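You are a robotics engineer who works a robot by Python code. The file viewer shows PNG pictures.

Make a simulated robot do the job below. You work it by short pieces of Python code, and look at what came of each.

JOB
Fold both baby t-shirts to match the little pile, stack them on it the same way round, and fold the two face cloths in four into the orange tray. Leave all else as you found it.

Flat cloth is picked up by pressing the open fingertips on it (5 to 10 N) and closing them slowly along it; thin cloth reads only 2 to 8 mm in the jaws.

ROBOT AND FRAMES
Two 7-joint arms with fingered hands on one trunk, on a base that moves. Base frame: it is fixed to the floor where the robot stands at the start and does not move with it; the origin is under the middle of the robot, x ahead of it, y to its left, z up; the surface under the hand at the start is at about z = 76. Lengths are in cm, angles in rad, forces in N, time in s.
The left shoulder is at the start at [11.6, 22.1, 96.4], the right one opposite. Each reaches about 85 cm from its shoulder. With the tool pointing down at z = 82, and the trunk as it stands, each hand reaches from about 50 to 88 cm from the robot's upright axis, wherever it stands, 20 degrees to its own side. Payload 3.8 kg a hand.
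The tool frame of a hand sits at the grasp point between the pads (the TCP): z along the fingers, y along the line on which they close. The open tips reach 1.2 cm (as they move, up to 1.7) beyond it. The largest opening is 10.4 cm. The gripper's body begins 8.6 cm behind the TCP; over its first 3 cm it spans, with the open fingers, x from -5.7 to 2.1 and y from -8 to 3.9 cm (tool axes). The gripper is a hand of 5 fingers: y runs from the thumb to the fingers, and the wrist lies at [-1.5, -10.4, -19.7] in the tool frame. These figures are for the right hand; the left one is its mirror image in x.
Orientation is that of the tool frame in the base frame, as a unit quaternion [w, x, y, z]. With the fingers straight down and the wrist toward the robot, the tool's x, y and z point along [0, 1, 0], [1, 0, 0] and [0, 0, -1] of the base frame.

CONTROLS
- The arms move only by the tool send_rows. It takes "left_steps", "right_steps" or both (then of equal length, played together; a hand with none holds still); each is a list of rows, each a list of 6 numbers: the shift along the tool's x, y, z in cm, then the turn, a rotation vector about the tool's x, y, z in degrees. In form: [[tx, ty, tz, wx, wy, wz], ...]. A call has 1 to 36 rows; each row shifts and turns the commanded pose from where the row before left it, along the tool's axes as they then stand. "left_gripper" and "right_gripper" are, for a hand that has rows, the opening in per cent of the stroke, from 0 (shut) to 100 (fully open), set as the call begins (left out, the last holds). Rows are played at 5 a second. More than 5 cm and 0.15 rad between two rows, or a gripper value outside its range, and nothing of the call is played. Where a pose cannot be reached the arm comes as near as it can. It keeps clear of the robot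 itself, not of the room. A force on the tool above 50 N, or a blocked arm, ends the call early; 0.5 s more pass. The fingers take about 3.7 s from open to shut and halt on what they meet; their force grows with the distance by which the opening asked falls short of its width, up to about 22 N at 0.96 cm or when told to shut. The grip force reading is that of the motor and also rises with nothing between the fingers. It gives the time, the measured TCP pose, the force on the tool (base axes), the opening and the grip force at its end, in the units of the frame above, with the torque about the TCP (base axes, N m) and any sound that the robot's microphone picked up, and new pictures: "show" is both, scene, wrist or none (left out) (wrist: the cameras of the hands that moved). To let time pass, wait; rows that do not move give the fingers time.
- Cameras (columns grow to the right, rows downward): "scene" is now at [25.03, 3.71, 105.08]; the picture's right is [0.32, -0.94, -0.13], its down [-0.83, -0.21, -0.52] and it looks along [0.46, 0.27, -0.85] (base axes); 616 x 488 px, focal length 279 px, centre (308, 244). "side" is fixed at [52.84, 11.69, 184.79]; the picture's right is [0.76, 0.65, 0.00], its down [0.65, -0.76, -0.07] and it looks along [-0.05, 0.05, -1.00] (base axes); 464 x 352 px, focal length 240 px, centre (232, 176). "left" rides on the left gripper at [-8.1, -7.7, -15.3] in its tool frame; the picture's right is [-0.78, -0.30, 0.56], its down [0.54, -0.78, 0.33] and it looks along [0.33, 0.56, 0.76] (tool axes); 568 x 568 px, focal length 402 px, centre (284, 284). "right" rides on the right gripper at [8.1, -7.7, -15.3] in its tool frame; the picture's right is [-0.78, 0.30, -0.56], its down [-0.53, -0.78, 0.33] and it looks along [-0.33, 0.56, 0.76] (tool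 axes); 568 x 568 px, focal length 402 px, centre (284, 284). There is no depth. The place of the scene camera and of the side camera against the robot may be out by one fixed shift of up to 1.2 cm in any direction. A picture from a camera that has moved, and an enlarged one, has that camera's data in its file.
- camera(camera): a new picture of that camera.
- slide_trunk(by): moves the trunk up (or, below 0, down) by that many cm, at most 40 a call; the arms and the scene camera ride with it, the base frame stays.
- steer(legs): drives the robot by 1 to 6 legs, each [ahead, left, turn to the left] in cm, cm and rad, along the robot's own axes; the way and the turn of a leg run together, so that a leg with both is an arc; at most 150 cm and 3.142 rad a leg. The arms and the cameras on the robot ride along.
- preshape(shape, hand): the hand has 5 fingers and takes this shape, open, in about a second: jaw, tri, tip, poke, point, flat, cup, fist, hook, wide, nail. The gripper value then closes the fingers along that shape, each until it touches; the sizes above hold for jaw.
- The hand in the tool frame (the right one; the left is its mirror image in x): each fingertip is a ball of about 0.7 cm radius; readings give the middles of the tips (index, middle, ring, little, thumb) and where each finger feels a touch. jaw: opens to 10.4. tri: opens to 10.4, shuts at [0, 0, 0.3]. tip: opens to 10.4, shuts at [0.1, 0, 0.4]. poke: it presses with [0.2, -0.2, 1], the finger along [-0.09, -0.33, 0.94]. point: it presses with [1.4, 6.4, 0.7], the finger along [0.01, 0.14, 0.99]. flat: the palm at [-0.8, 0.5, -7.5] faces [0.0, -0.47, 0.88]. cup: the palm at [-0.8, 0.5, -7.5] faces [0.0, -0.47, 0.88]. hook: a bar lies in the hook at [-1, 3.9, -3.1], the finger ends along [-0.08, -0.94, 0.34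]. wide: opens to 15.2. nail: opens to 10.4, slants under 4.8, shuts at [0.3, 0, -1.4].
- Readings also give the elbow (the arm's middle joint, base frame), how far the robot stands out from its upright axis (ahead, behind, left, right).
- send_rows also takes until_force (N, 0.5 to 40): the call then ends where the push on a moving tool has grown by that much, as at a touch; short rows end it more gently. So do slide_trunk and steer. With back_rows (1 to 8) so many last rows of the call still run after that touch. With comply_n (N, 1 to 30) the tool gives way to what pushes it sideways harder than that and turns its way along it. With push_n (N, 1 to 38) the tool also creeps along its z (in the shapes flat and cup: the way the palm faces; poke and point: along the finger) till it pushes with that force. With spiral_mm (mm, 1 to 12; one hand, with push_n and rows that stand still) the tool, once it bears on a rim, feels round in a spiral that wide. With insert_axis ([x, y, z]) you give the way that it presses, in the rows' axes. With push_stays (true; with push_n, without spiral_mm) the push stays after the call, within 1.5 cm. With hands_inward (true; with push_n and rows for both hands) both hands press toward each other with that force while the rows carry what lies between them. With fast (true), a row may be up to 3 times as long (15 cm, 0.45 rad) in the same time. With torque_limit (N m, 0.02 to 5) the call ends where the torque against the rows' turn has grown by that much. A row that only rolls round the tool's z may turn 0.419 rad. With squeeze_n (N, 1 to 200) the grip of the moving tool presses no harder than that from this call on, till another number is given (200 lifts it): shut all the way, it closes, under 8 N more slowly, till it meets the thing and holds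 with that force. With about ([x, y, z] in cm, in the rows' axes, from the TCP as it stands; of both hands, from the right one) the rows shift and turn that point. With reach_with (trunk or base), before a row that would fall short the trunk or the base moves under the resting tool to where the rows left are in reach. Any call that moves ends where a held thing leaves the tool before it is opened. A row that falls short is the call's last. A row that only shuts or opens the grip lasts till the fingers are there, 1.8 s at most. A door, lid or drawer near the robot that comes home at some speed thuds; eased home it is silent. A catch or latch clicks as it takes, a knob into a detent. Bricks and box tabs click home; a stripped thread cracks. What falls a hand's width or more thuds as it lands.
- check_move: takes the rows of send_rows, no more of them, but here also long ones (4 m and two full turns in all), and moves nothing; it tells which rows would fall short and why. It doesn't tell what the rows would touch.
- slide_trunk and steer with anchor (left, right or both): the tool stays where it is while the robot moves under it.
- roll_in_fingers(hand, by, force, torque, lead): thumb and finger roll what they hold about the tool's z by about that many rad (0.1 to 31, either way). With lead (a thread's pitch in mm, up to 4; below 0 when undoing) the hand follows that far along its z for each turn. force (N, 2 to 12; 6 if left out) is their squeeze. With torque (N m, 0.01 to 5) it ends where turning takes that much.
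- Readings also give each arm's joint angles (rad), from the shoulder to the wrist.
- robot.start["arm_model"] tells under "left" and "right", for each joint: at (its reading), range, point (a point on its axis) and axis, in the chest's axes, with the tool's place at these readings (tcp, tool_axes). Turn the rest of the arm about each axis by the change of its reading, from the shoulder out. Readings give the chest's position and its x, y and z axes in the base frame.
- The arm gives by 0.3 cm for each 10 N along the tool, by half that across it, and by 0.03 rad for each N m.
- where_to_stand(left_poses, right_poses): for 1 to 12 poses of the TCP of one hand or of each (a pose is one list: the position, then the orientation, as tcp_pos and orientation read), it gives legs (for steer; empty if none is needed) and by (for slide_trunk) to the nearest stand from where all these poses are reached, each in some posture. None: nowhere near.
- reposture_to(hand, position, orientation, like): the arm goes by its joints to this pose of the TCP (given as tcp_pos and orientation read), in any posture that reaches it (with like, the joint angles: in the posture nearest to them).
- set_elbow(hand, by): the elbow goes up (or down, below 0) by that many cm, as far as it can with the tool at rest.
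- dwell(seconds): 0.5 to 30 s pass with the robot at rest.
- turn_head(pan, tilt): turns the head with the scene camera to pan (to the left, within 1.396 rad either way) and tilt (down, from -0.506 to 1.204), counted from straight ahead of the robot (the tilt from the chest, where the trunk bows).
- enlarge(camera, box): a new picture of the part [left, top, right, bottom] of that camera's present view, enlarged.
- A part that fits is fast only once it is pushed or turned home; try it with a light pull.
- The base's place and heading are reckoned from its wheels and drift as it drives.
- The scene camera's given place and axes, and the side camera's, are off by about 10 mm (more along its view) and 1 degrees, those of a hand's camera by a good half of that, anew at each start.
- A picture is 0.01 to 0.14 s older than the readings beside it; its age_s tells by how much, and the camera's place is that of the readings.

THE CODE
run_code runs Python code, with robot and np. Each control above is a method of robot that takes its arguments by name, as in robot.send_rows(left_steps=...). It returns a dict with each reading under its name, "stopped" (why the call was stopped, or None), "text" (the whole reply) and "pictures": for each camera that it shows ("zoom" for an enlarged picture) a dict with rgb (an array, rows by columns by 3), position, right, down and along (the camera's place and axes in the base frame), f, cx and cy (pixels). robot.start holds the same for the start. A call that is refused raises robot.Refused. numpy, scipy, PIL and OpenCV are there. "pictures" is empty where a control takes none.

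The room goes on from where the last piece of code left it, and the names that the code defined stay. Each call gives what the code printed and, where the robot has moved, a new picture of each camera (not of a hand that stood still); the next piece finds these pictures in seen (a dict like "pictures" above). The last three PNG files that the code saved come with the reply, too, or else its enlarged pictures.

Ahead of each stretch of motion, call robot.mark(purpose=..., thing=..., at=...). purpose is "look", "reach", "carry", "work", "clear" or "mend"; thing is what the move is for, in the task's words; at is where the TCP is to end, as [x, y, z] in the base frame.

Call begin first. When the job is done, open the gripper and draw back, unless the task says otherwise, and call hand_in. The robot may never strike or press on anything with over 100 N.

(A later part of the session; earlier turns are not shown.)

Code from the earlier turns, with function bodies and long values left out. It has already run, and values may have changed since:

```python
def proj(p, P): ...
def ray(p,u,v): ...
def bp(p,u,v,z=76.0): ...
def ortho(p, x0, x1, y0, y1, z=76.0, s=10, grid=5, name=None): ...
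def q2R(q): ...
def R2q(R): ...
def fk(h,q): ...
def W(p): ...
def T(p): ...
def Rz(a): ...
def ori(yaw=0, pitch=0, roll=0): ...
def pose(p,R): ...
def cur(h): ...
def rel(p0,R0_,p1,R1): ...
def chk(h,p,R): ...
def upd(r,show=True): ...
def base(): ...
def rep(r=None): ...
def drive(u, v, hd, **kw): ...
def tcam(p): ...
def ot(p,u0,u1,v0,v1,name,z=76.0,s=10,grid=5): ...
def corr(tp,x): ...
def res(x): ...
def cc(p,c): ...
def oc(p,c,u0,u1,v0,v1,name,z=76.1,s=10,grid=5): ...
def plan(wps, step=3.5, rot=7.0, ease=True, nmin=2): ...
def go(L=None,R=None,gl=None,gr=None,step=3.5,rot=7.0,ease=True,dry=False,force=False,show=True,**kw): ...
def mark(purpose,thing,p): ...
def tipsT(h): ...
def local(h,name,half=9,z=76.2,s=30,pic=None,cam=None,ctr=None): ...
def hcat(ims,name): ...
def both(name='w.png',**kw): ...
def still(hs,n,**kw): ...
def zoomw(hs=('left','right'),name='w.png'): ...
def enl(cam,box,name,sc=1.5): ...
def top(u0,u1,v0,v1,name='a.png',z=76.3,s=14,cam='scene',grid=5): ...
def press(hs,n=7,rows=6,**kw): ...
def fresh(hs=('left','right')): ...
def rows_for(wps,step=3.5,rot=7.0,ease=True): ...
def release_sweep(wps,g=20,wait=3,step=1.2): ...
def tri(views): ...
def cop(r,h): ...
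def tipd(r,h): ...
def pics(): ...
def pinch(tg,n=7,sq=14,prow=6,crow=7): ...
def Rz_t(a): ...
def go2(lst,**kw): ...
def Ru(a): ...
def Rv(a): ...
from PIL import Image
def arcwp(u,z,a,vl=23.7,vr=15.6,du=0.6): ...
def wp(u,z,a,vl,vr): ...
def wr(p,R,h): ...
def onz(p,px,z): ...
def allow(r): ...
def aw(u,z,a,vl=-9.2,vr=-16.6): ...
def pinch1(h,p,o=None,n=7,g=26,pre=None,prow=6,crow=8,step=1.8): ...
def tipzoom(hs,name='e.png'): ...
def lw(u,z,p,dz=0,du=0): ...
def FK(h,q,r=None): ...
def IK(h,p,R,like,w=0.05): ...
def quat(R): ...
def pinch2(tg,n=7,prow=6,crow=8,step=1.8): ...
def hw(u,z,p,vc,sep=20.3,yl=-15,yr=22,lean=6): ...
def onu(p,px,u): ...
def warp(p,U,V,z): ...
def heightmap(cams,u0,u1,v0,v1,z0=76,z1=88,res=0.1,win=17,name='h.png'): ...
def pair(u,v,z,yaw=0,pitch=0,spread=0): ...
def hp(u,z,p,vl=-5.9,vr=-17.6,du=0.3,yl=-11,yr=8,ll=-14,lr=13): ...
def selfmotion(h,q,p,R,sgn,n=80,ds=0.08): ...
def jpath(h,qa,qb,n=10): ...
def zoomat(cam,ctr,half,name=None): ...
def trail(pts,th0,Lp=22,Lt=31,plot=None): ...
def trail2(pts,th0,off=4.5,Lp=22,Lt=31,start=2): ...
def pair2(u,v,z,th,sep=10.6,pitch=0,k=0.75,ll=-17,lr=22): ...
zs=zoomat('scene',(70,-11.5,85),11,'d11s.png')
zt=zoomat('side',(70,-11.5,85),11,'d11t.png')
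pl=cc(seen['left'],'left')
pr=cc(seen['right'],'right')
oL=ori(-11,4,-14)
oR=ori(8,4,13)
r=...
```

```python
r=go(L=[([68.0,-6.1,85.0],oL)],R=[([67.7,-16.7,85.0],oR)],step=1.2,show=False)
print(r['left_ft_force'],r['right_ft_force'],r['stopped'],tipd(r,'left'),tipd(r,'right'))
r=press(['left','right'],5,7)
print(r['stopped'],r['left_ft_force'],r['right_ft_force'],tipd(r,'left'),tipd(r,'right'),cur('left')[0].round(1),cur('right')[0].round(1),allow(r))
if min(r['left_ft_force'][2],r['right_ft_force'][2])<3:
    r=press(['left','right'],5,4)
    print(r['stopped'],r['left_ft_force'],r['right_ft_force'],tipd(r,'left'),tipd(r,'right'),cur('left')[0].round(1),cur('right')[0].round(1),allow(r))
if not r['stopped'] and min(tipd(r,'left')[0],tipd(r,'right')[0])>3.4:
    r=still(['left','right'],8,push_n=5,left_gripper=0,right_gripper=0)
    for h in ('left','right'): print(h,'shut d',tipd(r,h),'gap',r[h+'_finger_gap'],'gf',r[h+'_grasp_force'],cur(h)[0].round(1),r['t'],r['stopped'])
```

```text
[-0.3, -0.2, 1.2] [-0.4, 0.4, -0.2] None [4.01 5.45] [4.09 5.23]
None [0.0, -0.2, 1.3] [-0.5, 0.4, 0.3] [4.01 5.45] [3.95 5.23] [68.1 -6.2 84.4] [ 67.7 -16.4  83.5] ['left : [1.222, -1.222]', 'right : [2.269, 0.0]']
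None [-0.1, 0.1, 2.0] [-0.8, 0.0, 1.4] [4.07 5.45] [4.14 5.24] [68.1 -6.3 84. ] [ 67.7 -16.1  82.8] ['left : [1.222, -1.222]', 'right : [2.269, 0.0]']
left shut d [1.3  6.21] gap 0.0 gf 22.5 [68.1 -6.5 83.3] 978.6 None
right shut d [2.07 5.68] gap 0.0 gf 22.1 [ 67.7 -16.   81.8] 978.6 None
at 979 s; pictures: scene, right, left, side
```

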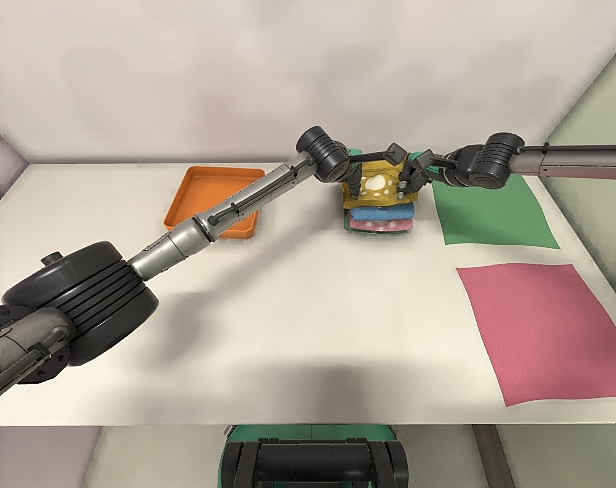

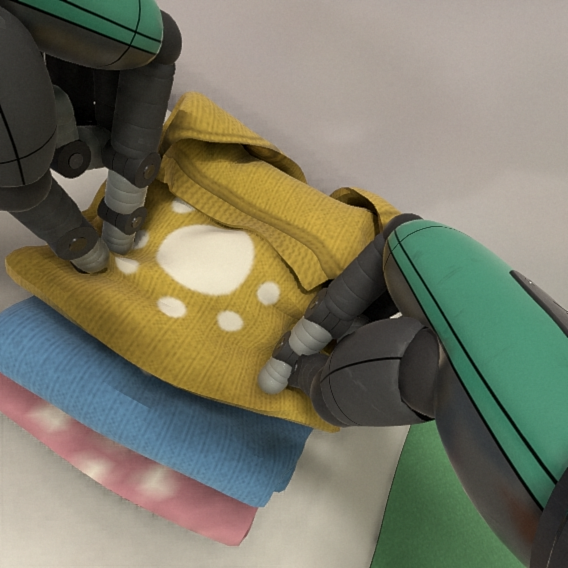

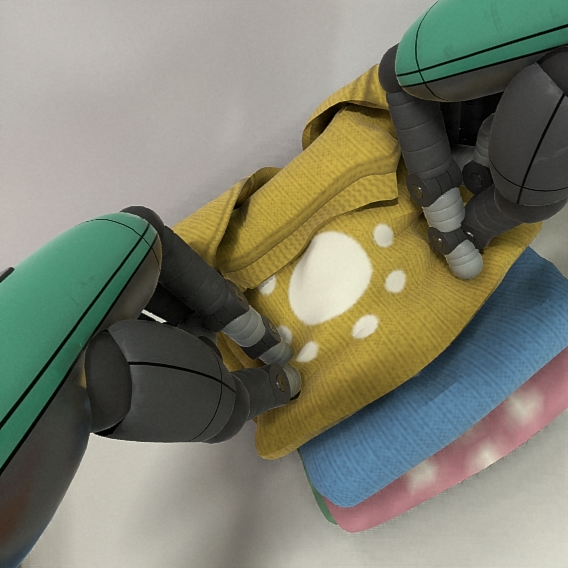

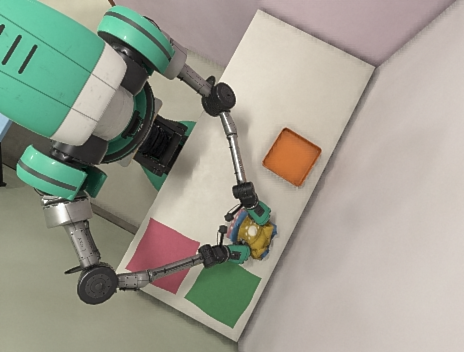

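```python
print(r['left_ft_force'],r['right_ft_force'],r['left_fingertips'],r['right_fingertips'])
a=zoomat('left',cur('left')[0],6); b=zoomat('right',cur('right')[0],6)
c=zoomat('left',cur('right')[0],6); d=zoomat('right',cur('left')[0],6)
hcat([Image.fromarray(x['rgb']) for x in (a,b)],'d13.png'); hcat([Image.fromarray(x['rgb']) for x in (d,c)],'d13b.png')
```

```text
[-0.4, 0.5, 4.7] [-2.0, 0.2, 1.6] [[-0.1, 0.48, 0.49], [0.79, -0.17, -5.75], [2.57, -0.48, -6.59], [3.66, -0.57, -6.99], [-0.06, -0.81, 0.37]] [[0.55, -1.34, -0.24], [-0.76, -0.16, -5.92], [-2.5, -0.45, -6.62], [-3.69, -0.49, -7.03], [-0.58, 0.4, -0.27]]
at 980 s; pictures: d13.png, d13b.png
```

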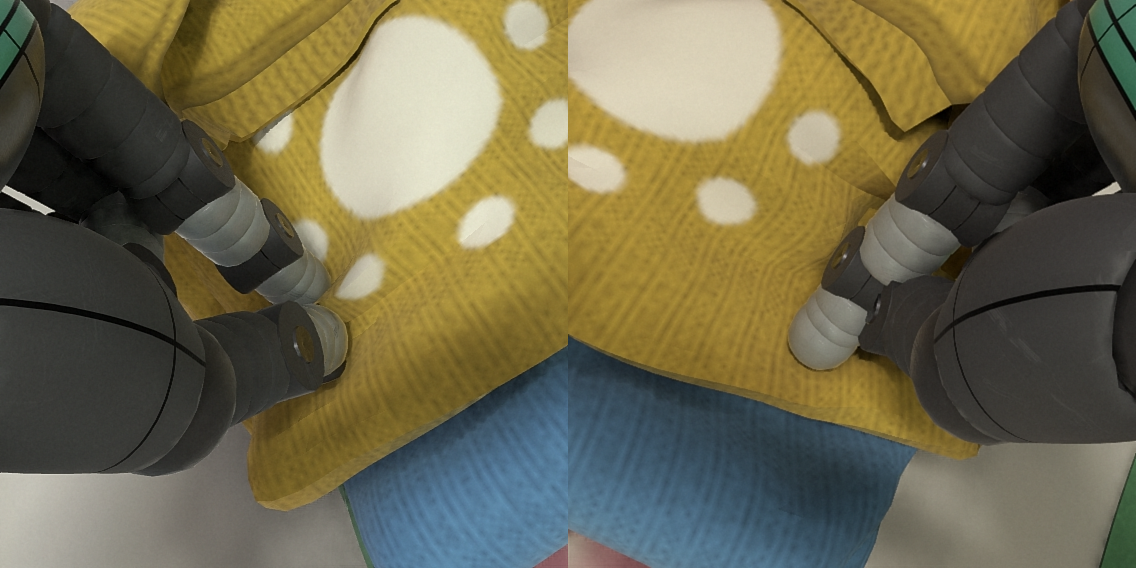

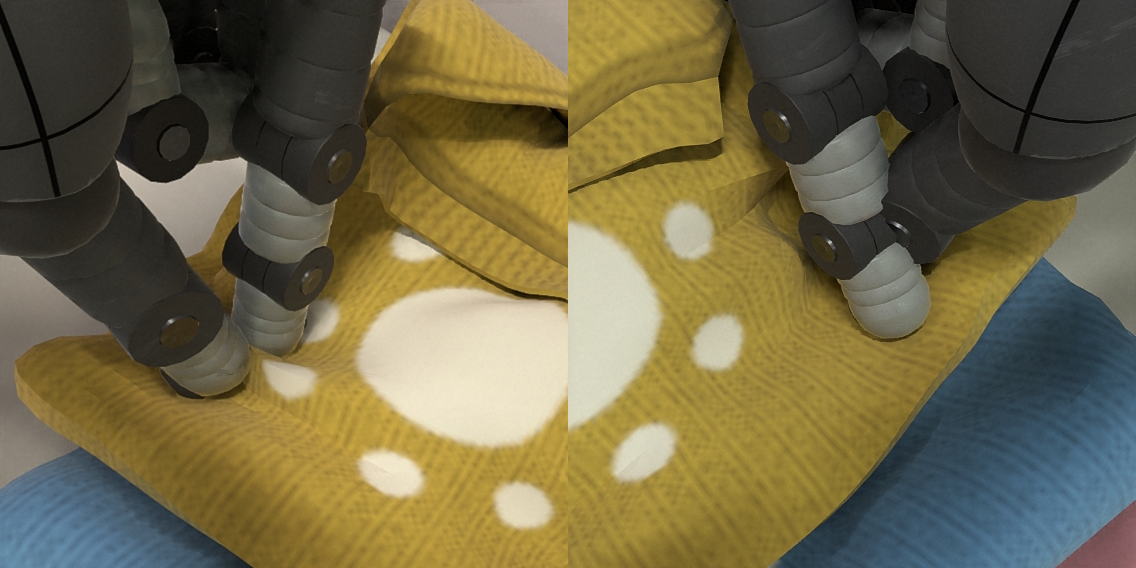

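```python
mark('mend','yellow baby t-shirt',(68,-16.5,86.5))
r=go(L=[([68.0,-6.2,86.0],oL)],R=[([67.9,-16.7,86.3],oR)],step=1.2,show=False)
print(r['stopped'],tipd(r,'left'),tipd(r,'right'))
r=still(['right'],7,right_gripper=28)
print(r['stopped'],tipd(r,'left'),tipd(r,'right'),r['right_fingertips'])
fresh()
a=local('left','d14l.png',half=8,z=85,ctr=(70,-8,85)); b=local('right','d14r.png',half=8,z=85,ctr=(70,-15,85)); hcat([a,b],'d14.png')
```

```text
None [1.3  6.21] [1.24 5.5 ]
None [1.3  6.21] [4.57 5.49] [[0.0, 2.23, 0.43], [-0.86, -0.23, -4.74], [-2.43, -0.64, -5.64], [-3.6, -0.95, -6.22], [-0.06, -2.34, 0.27]]
at 984 s; pictures: scene, right, left, side, d14l.png, d14r.png, d14.png
```

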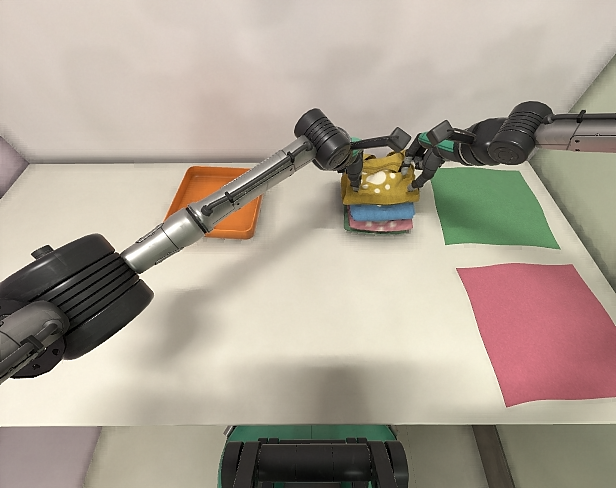

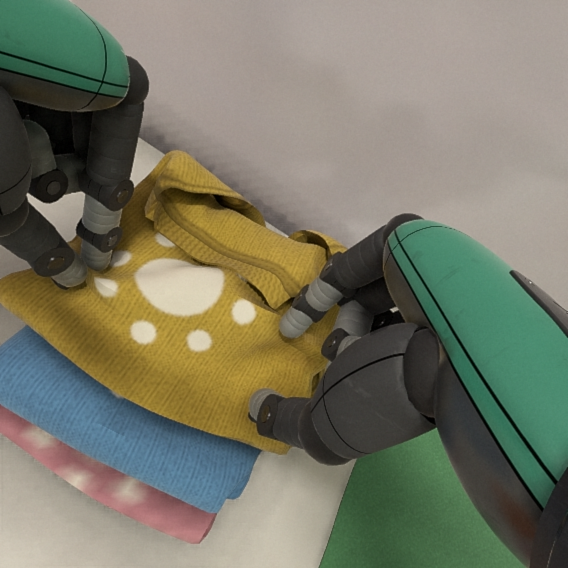

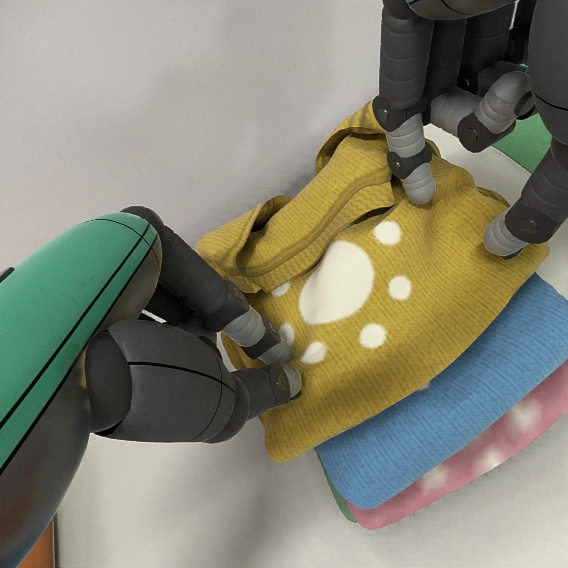

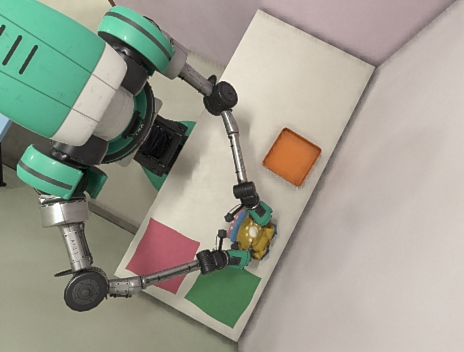

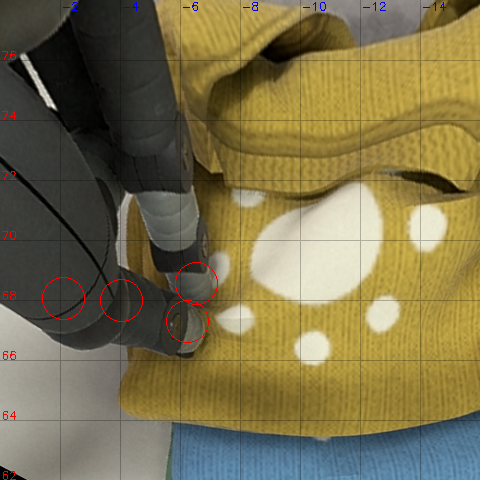

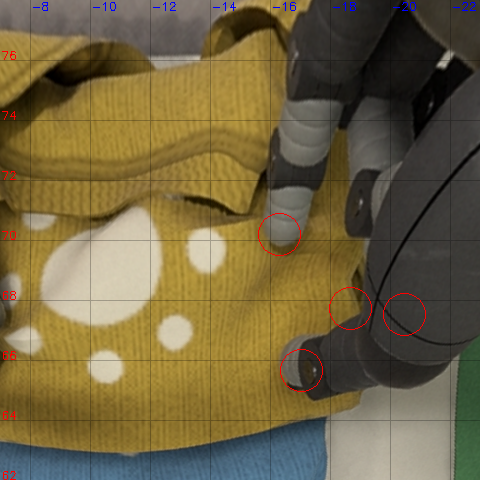

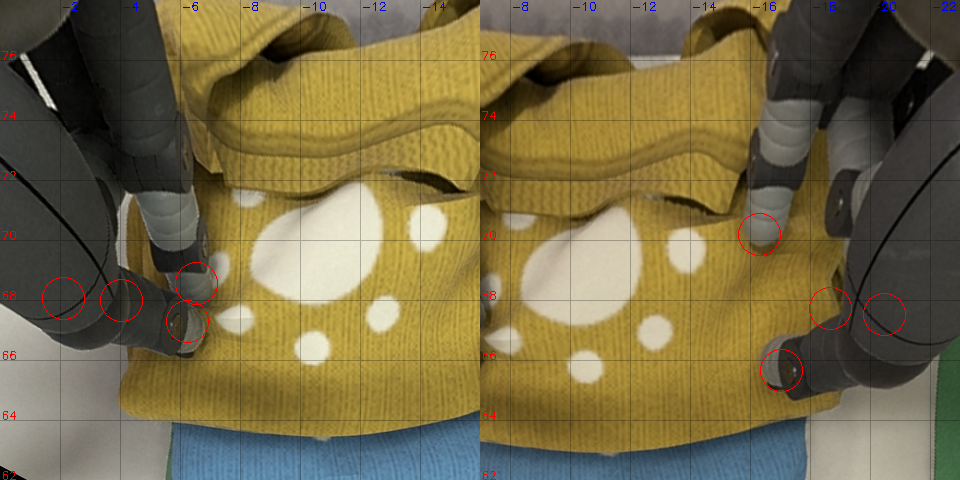

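```python
r=go(R=[([67.4,-15.9,84.5],oR),([67.4,-15.5,82.0],oR)],step=1.0,show=False)
print(r['right_ft_force'],r['stopped'],tipd(r,'right'),cur('right')[0].round(1))
for i in range(3):
    r=press(['right'],6,4)
    print(r['right_ft_force'],r['stopped'],tipd(r,'right'),cur('right')[0].round(1),allow(r))
    if r['right_ft_force'][2]>3.6: break
if not r['stopped'] and r['right_ft_force'][2]>3.6:
    r=still(['right'],8,push_n=6,right_gripper=0)
    for h in ('left','right'): print(h,'shut d',tipd(r,h),'gap',r[h+'_finger_gap'],'gf',r[h+'_grasp_force'],cur(h)[0].round(1),r['t'],r['stopped'])
    print(r['right_fingertips'])
a=zoomat('right',cur('right')[0],6); b=zoomat('left',cur('right')[0],6)
hcat([Image.fromarray(x['rgb']) for x in (a,b)],'d15.png')
```

```text
[-1.4, 0.6, 3.2] None [4.44 5.49] [ 67.4 -15.4  82.2]
[-1.6, -0.4, 5.4] None [3.31 5.39] [ 67.4 -15.4  82. ] ['right : [2.269, -0.175]']
left shut d [1.3  6.21] gap 0.0 gf 21.7 [68.  -6.3 85.8] 989.1 None
right shut d [1.56 6.07] gap 0.85 gf 21.9 [ 67.4 -15.3  81.8] 989.1 None
[[0.13, 0.75, 0.3], [-0.81, -0.24, -5.93], [-2.61, -0.53, -6.61], [-3.66, -0.46, -7.02], [0.08, -0.79, 0.05]]
at 989 s; pictures: scene, right, side, d15.png
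```

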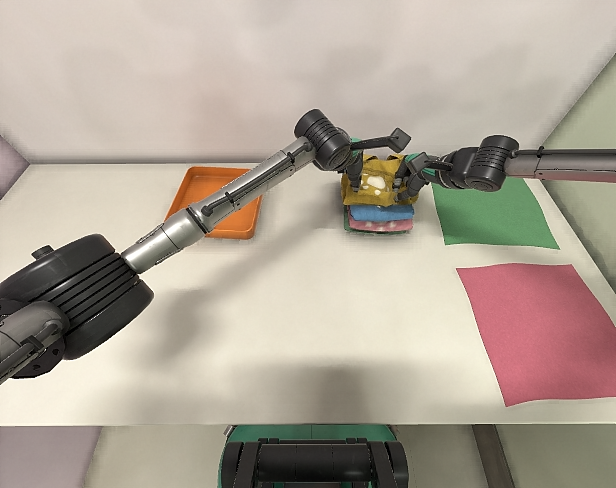

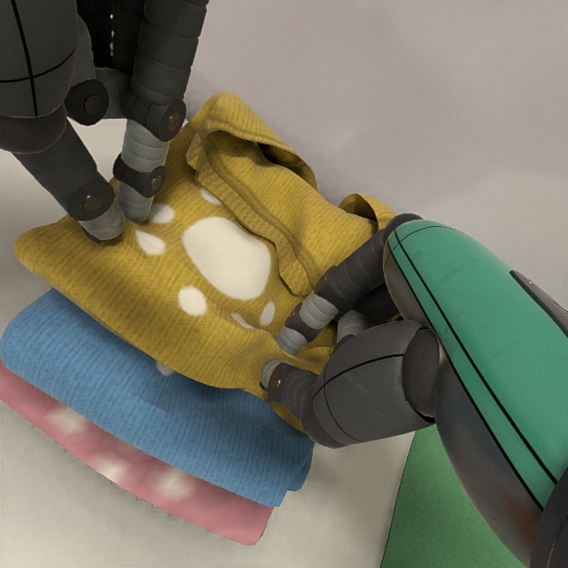

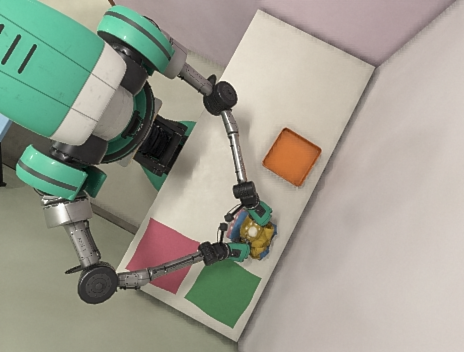

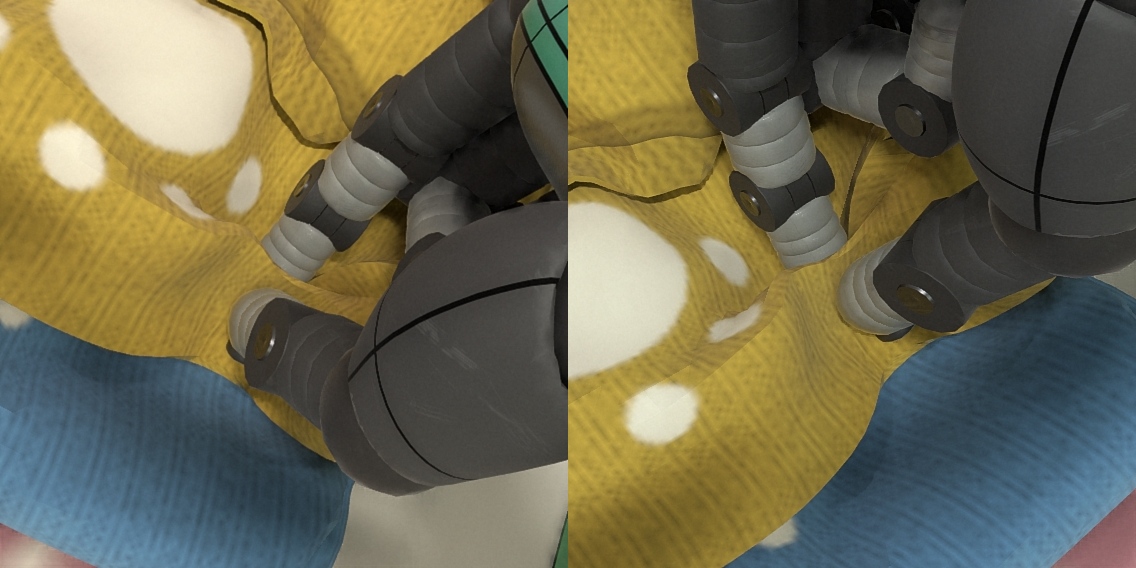

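```python
mark('work','yellow baby t-shirt',(66,-15.9,85.8))
r=go(L=[([68.0,-6.2,85.9],oL),([66.2,-6.2,85.9],oL)],R=[([67.2,-15.8,85.4],oR),([65.6,-15.9,85.8],oR)],step=0.9)
print(tipd(r,'left'),tipd(r,'right'))
a=top(54,86,-28,4,'d16a.png',z=84,s=20,cam='side',grid=2)
z=zoomat('scene',(68,-11.5,84),15,'d16.png')
```

```text
left tcp [66.2 -6.2 85.9] F [ 0.2 -0.1  0.5] gap 0.0 gf 21.9 elb [ 35.  27. 101.] q [ 0.92  0.16 -1.03  1.37  0.41 -1.04  0.89]
right tcp [ 65.6 -15.9  85.4] F [-0.2  0.6 -0.8] gap 0.5 gf 22.0 elb [ 32. -41. 119.] q [ 1.69  0.94 -2.08  1.68  0.98 -0.44  1.11]
t 991.2 base [8.7 3.1 0.2] chest [  8.3   3.  120.1]
[1.3  6.21] [1.63 6.19]
at 992 s; pictures: scene, right, left, side, d16a.png, d16.png
```

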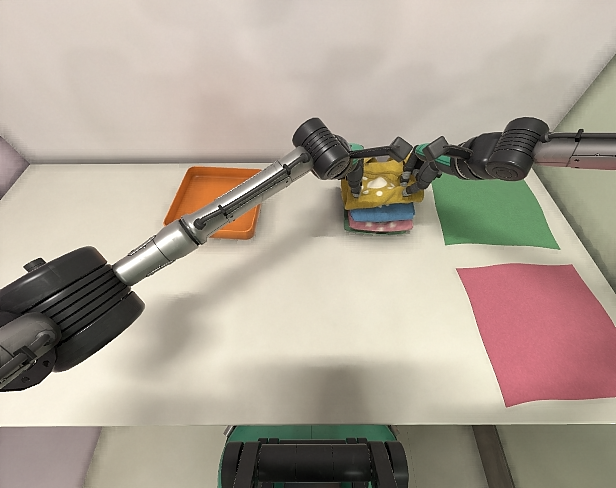

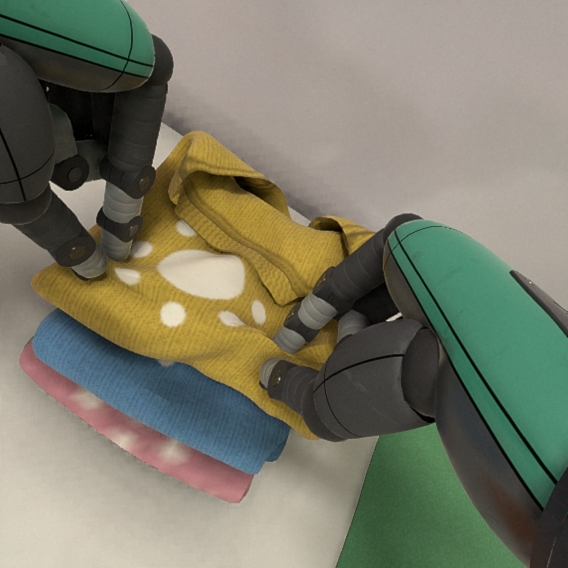

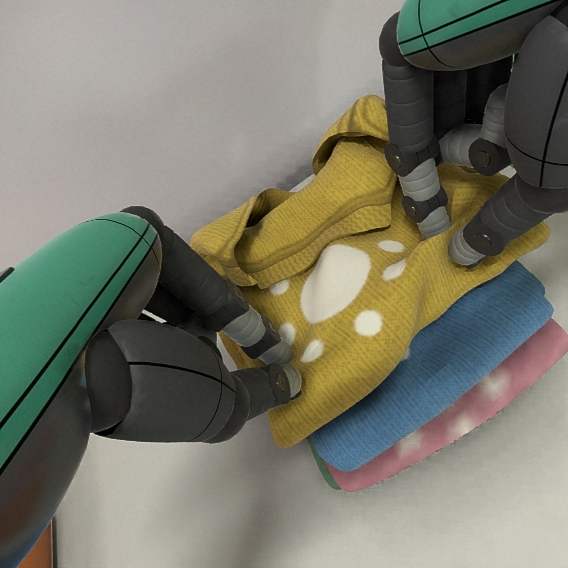

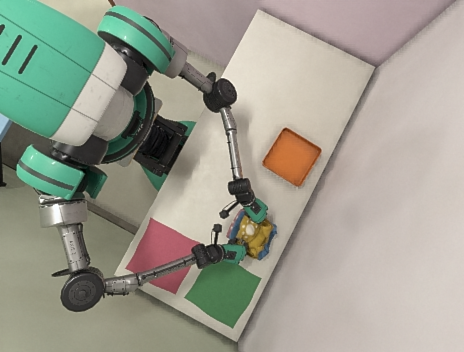

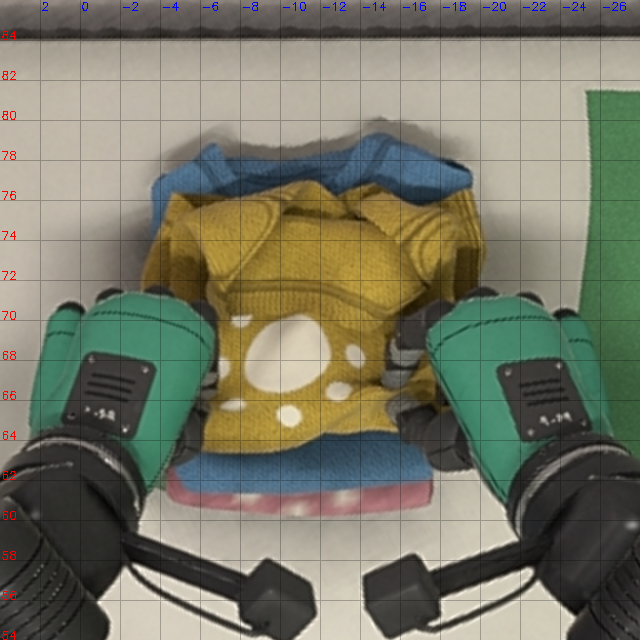

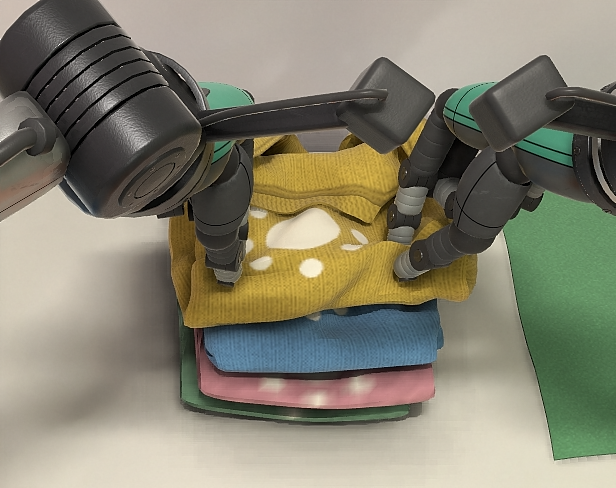

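```python
mark('work','yellow baby t-shirt',(63.0,-15.9,85.3))
r=go(L=[([63.7,-6.2,85.6],oL)],R=[([63.0,-15.9,85.3],oR)],step=0.8,show=False)
print(tipd(r,'left'),tipd(r,'right'))
a=top(54,86,-28,4,'d17a.png',z=84,s=20,cam='side',grid=2)
z=zoomat('scene',(68,-11.5,84),15,'d17.png')
```

```text
[1.3  6.21] [1.63 6.19]
at 993 s; pictures: scene, right, left, side, d17a.png, d17.png
```

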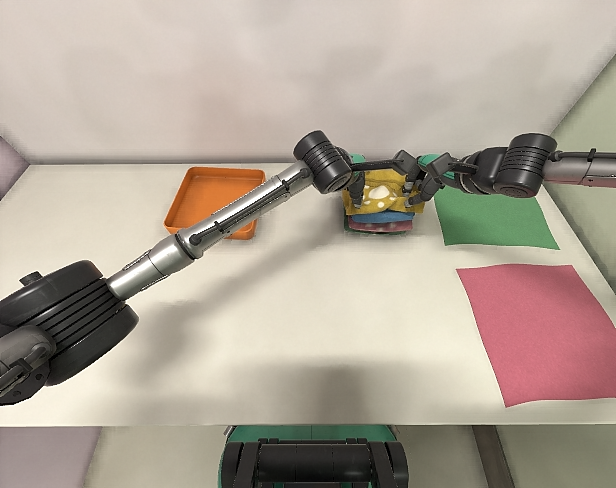

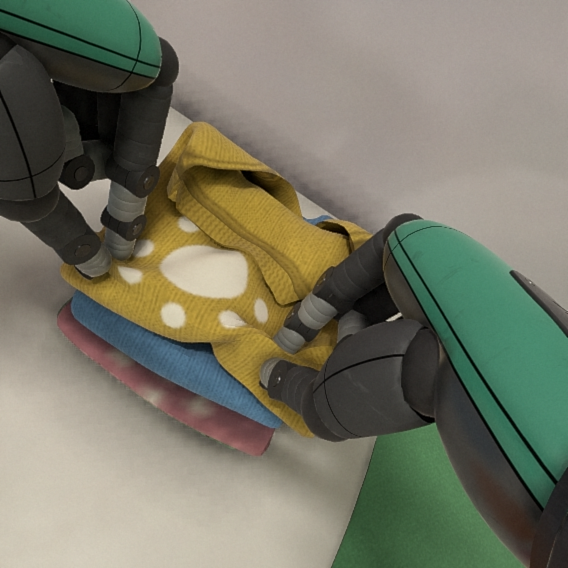

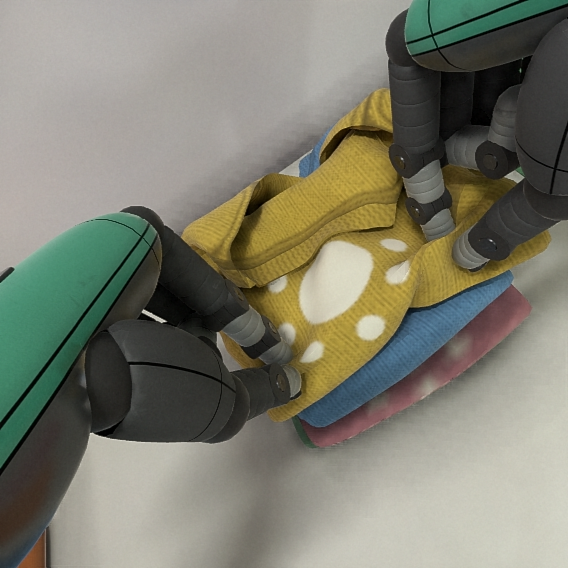

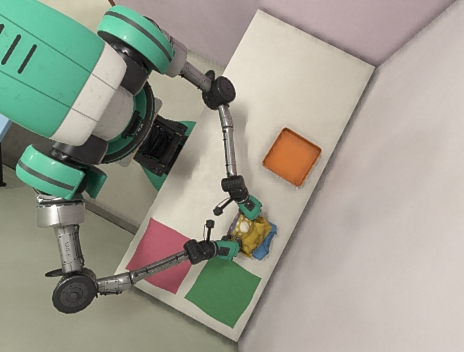

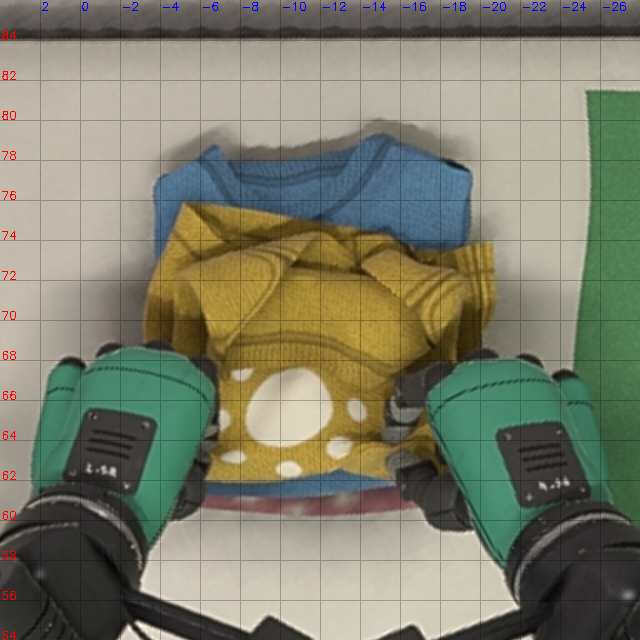

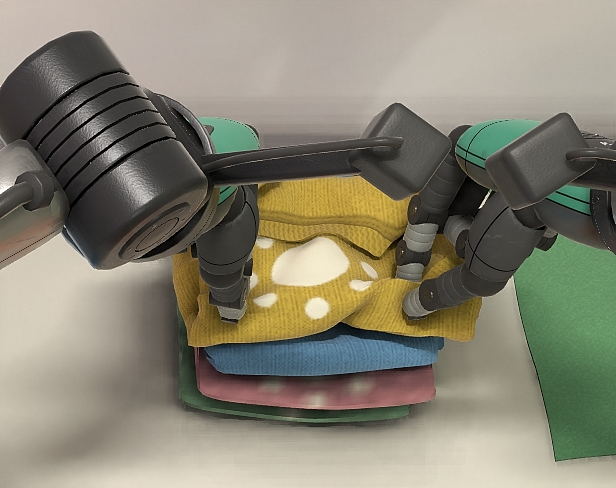

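```python
mark('clear','yellow baby t-shirt',(62.5,-15.9,88))
r=release_sweep({'left':[([63.2,-6.4,88.0],ori(-11,8,-14))],'right':[([62.6,-15.9,88.0],ori(8,8,13))]},g=20,wait=4,step=1.0)
a=top(54,86,-28,4,'d18a.png',z=84,s=20,cam='side',grid=2)
z=zoomat('scene',(68,-11.5,84),15,'d18.png')
```

```text
left tcp [63.1 -6.4 88. ] F [-0.1  0.1  0.8] gap 2.09 gf 0.1 elb [ 33.  29. 100.] q [ 0.86  0.22 -1.03  1.58  0.3  -1.12  0.97]
right tcp [ 62.6 -15.9  88. ] F [-0.7  0.7 -0.7] gap 2.07 gf 0.0 elb [ 28. -44. 119.] q [ 1.68  1.08 -2.02  1.88  0.74 -0.5   1.26]
t 996.2 base [8.7 3.1 0.2] chest [  8.2   3.  120.2]
at 996 s; pictures: scene, right, left, side, d18a.png, d18.png
```

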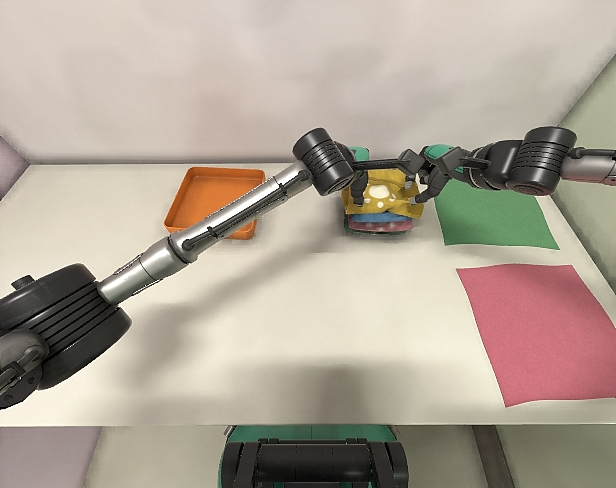

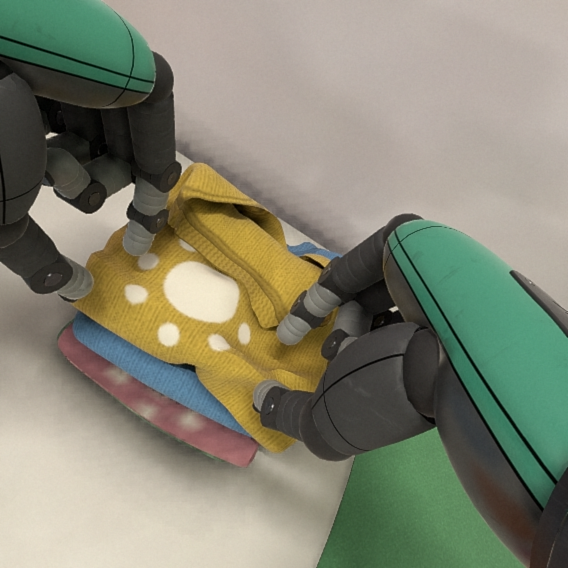

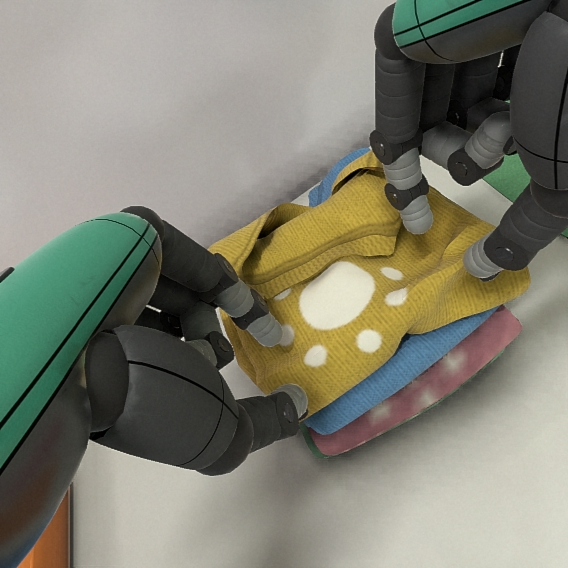

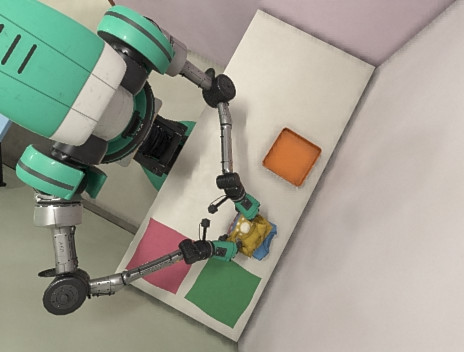

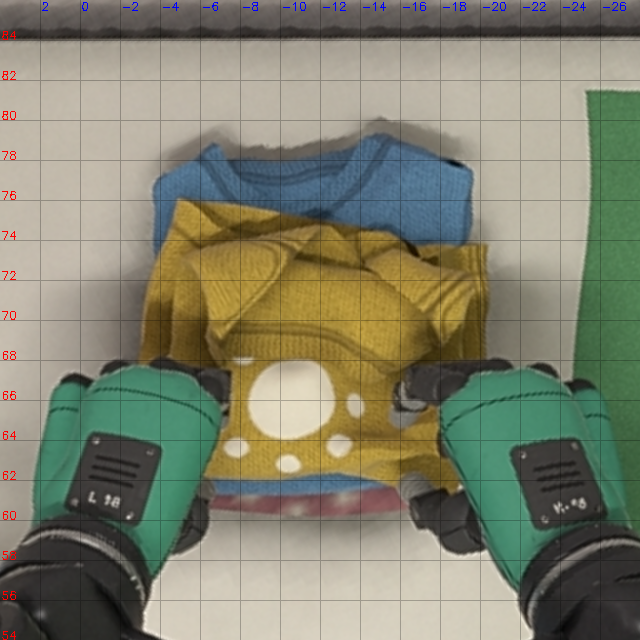

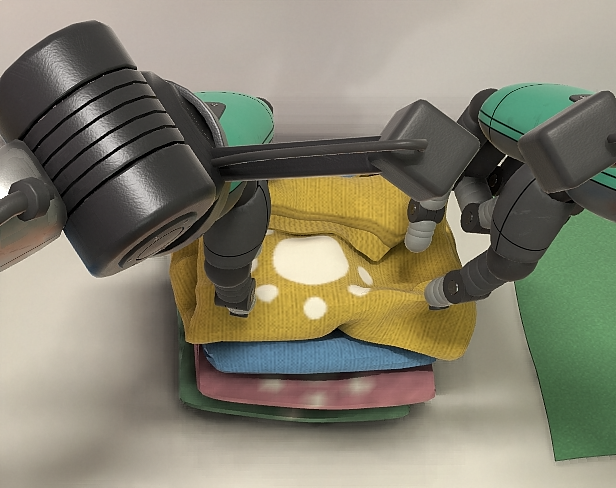

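```python
zl=zoomat('left',(70,-11.5,85.5),9,'d19l.png'); zr=zoomat('right',(70,-11.5,85.5),9,'d19r.png')
hcat([Image.open('d19l.png'),Image.open('d19r.png')],'d19.png')
```

```text
at 996 s; pictures: d19l.png, d19r.png, d19.png
```

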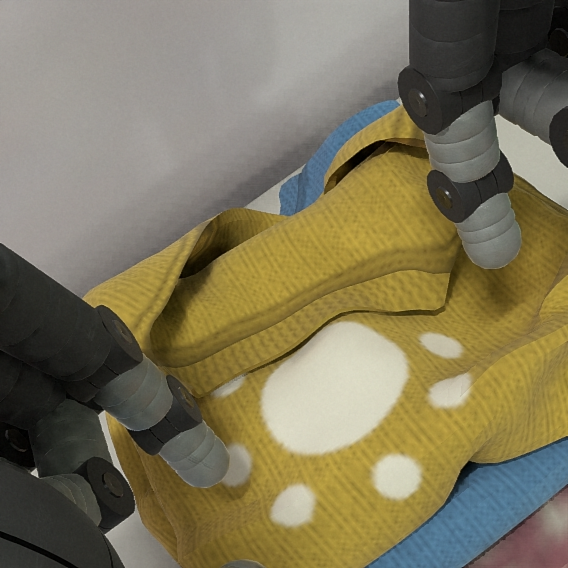

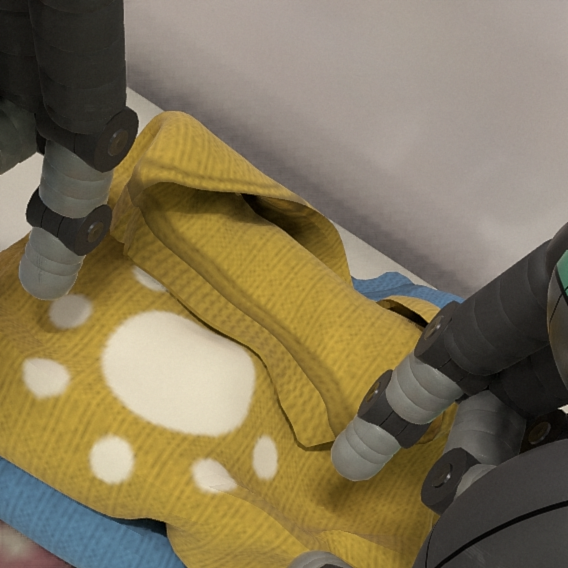

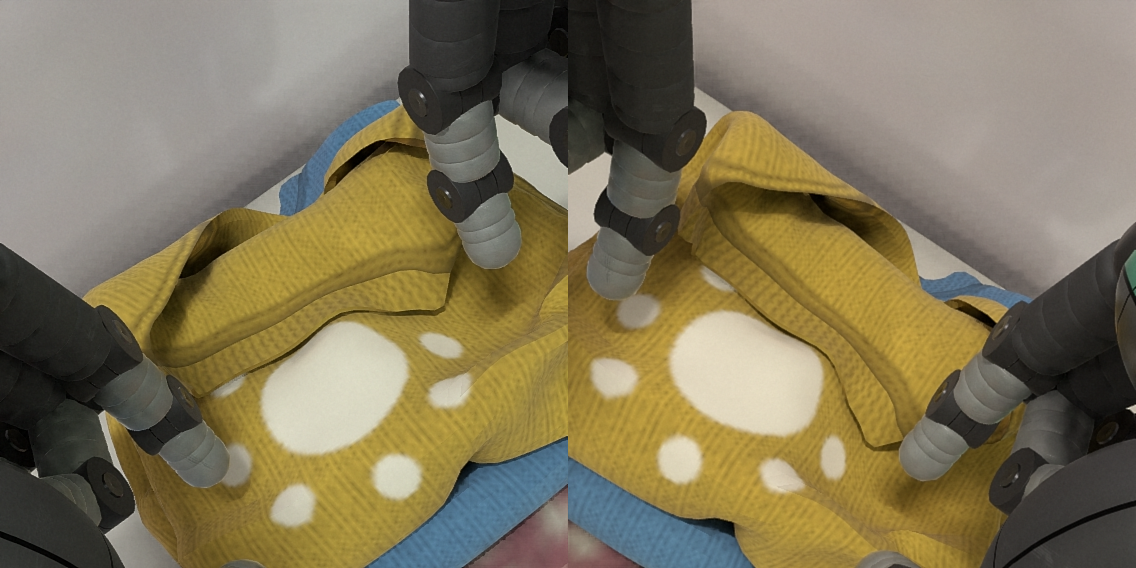

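```python
for n,a,b in [('neckR',(445,309),(304,448)),('neckR2',(451,273),(335,441)),('dotR',(440,345),(265,457)),('dotR2',(451,390),(213,474)),('dot near',(397,476),(112,458)),('dotL2',(294,505),(46,377)),('dotL',(230,466),(70,311)),('dotL3',(231,387),(148,279)),('sun',(335,388),(180,373)),('collar mid',(335,318),(256,352)),('left flap/body',(181,277),(243,193)),('left sh',(151,337),(140,197))]:
    print(n,tri([(zl,a),(zr,b)]).round(1))
print(tipsT('left')[[0,4]].round(1),tipsT('right')[[0,4]].round(1))
print('R idx',tri([(zl,(493,240)),(zr,(358,456))]).round(1),'L idx',tri([(zl,(203,460)),(zr,(47,273))]).round(1))
```

```text
neckR [ 66.  -14.6  84.7]
neckR2 [ 66.1 -15.2  85.6]
dotR [ 65.  -13.8  84.7]
dotR2 [ 62.9 -12.9  86. ]
dot near [ 62.1 -10.5  85.3]
dotL2 [62.9 -8.  85.7]
dotL [65.3 -7.1 85.3]
dotL3 [66.7 -8.4 86.4]
sun [ 64.9 -10.6  86. ]
collar mid [ 67.2 -11.9  85.6]
left flap/body [70.6 -9.  87.5]
left sh [65.9 -7.7 90.1]
[[64.8 -6.8 87.8]
 [61.4 -6.1 87.4]] [[ 64.3 -15.5  87.9]
 [ 60.9 -16.1  87.3]]
R idx [ 64.2 -15.6  88.2] L idx [63.9 -6.9 88. ]
at 996 s; pictures: none, as the robot has not moved
```

```python
mark('work','yellow baby t-shirt',(71,-15.9,87.2))
r=go(L=[([66.0,-6.9,87.9],ori(-11,9,-14)),([70.5,-6.9,87.8],ori(-11,13,-14))],R=[([65.6,-15.9,87.4],ori(8,9,13)),([70.3,-16.0,87.0],ori(8,13,13))],gl=8,gr=8,step=0.9)
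a=top(54,86,-28,4,'d20a.png',z=84,s=20,cam='side',grid=2)
z=zoomat('scene',(68,-11.5,84),15,'d20.png')
```

```text
left tcp [70.5 -7.  87.8] F [-0.1  0.1  0.5] gap 0.52 gf 0.0 elb [ 35.  26. 102.] q [ 0.96  0.12 -1.03  1.27  0.32 -0.9   0.89]
right tcp [ 70.3 -16.   87. ] F [-1.   0.7 -0.5] gap 0.79 gf 0.1 elb [ 32. -40. 118.] q [ 1.62  0.91 -2.    1.59  0.72 -0.35  1.27]
t 998.9 base [8.7 3.1 0.2] chest [  8.3   3.  120. ]
at 999 s; pictures: scene, right, left, side, d20a.png, d20.png
```

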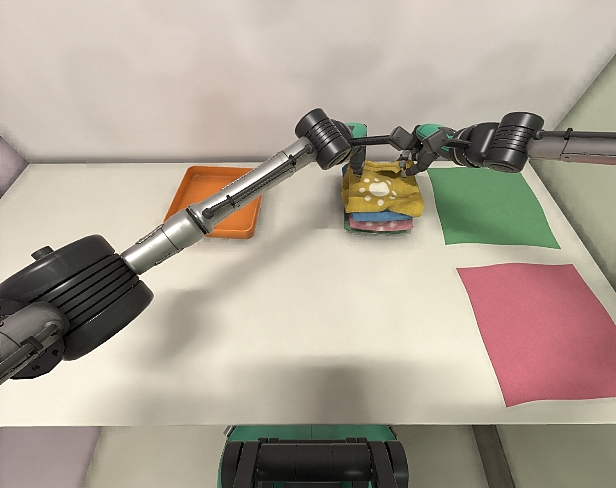

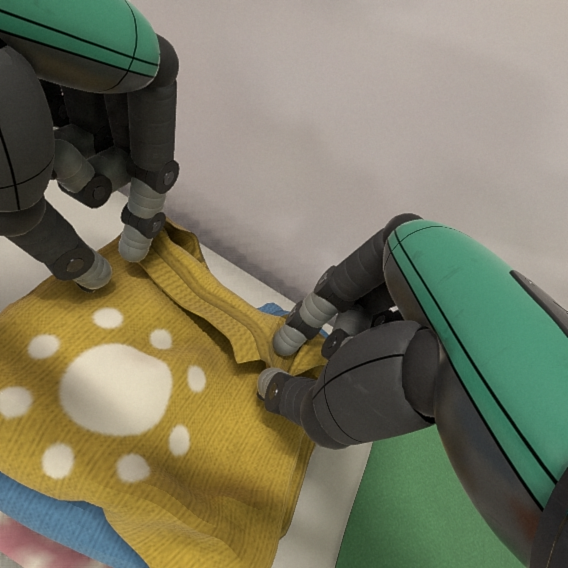

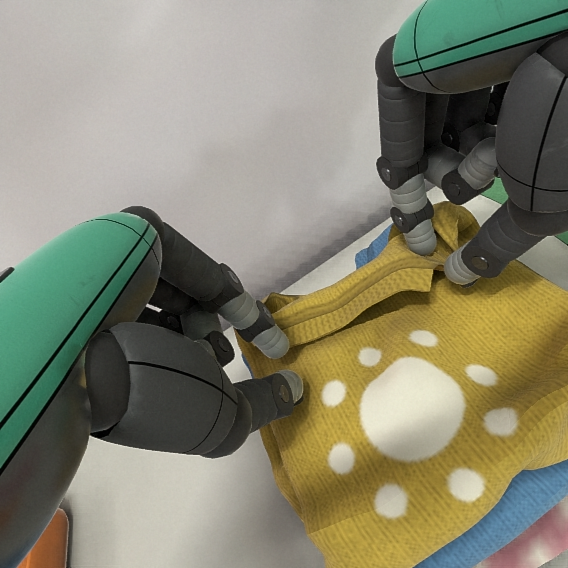

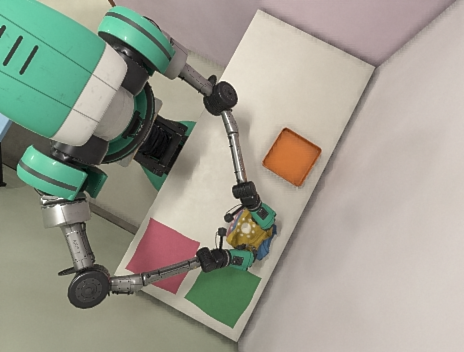

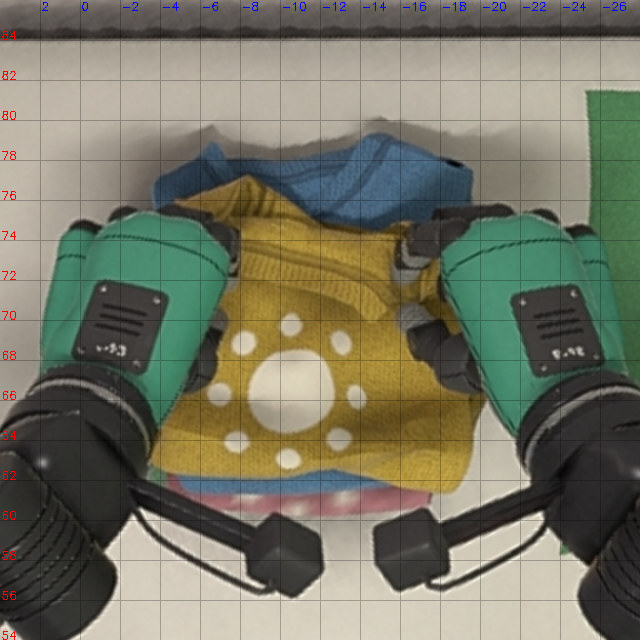

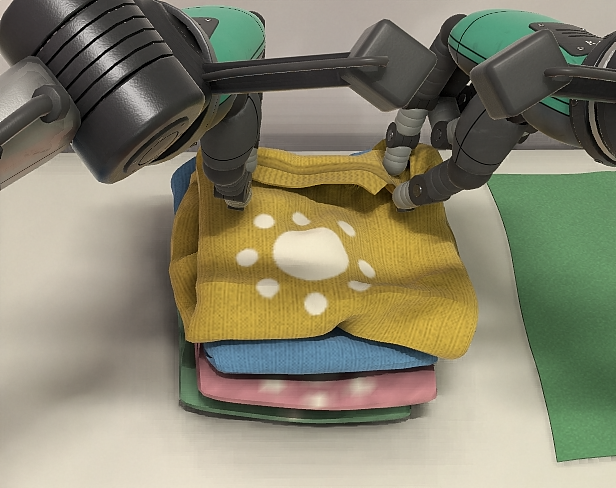

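```python
mark('work','yellow baby t-shirt',(77.5,-15.9,87.2))
r=go(L=[([74.0,-6.9,87.7],ori(-11,20,-14)),([77.3,-6.9,87.6],ori(-11,26,-14))],R=[([73.8,-16.0,87.0],ori(8,19,13)),([77.2,-16.2,86.9],ori(8,24,13))],step=0.9)
a=top(54,86,-28,4,'d21a.png',z=84,s=20,cam='side',grid=2)
z=zoomat('scene',(68,-11.5,84),15,'d21.png')
```

```text
left tcp [77.3 -6.8 87.6] F [0.3 0.1 0.8] gap 0.52 gf 0.1 elb [ 36.  24. 103.] q [ 0.99  0.04 -1.02  0.99  0.1  -0.55  0.97]
right tcp [ 77.1 -16.1  87. ] F [-0.4  1.3 -0.9] gap 0.79 gf 0.0 elb [ 34. -38. 113.] q [ 1.36  0.79 -1.7   1.31  0.38 -0.22  1.4 ]
t 1001.3 base [8.7 3.1 0.2] chest [  8.3   3.1 120.1]
at 1001 s; pictures: scene, right, left, side, d21a.png, d21.png
```

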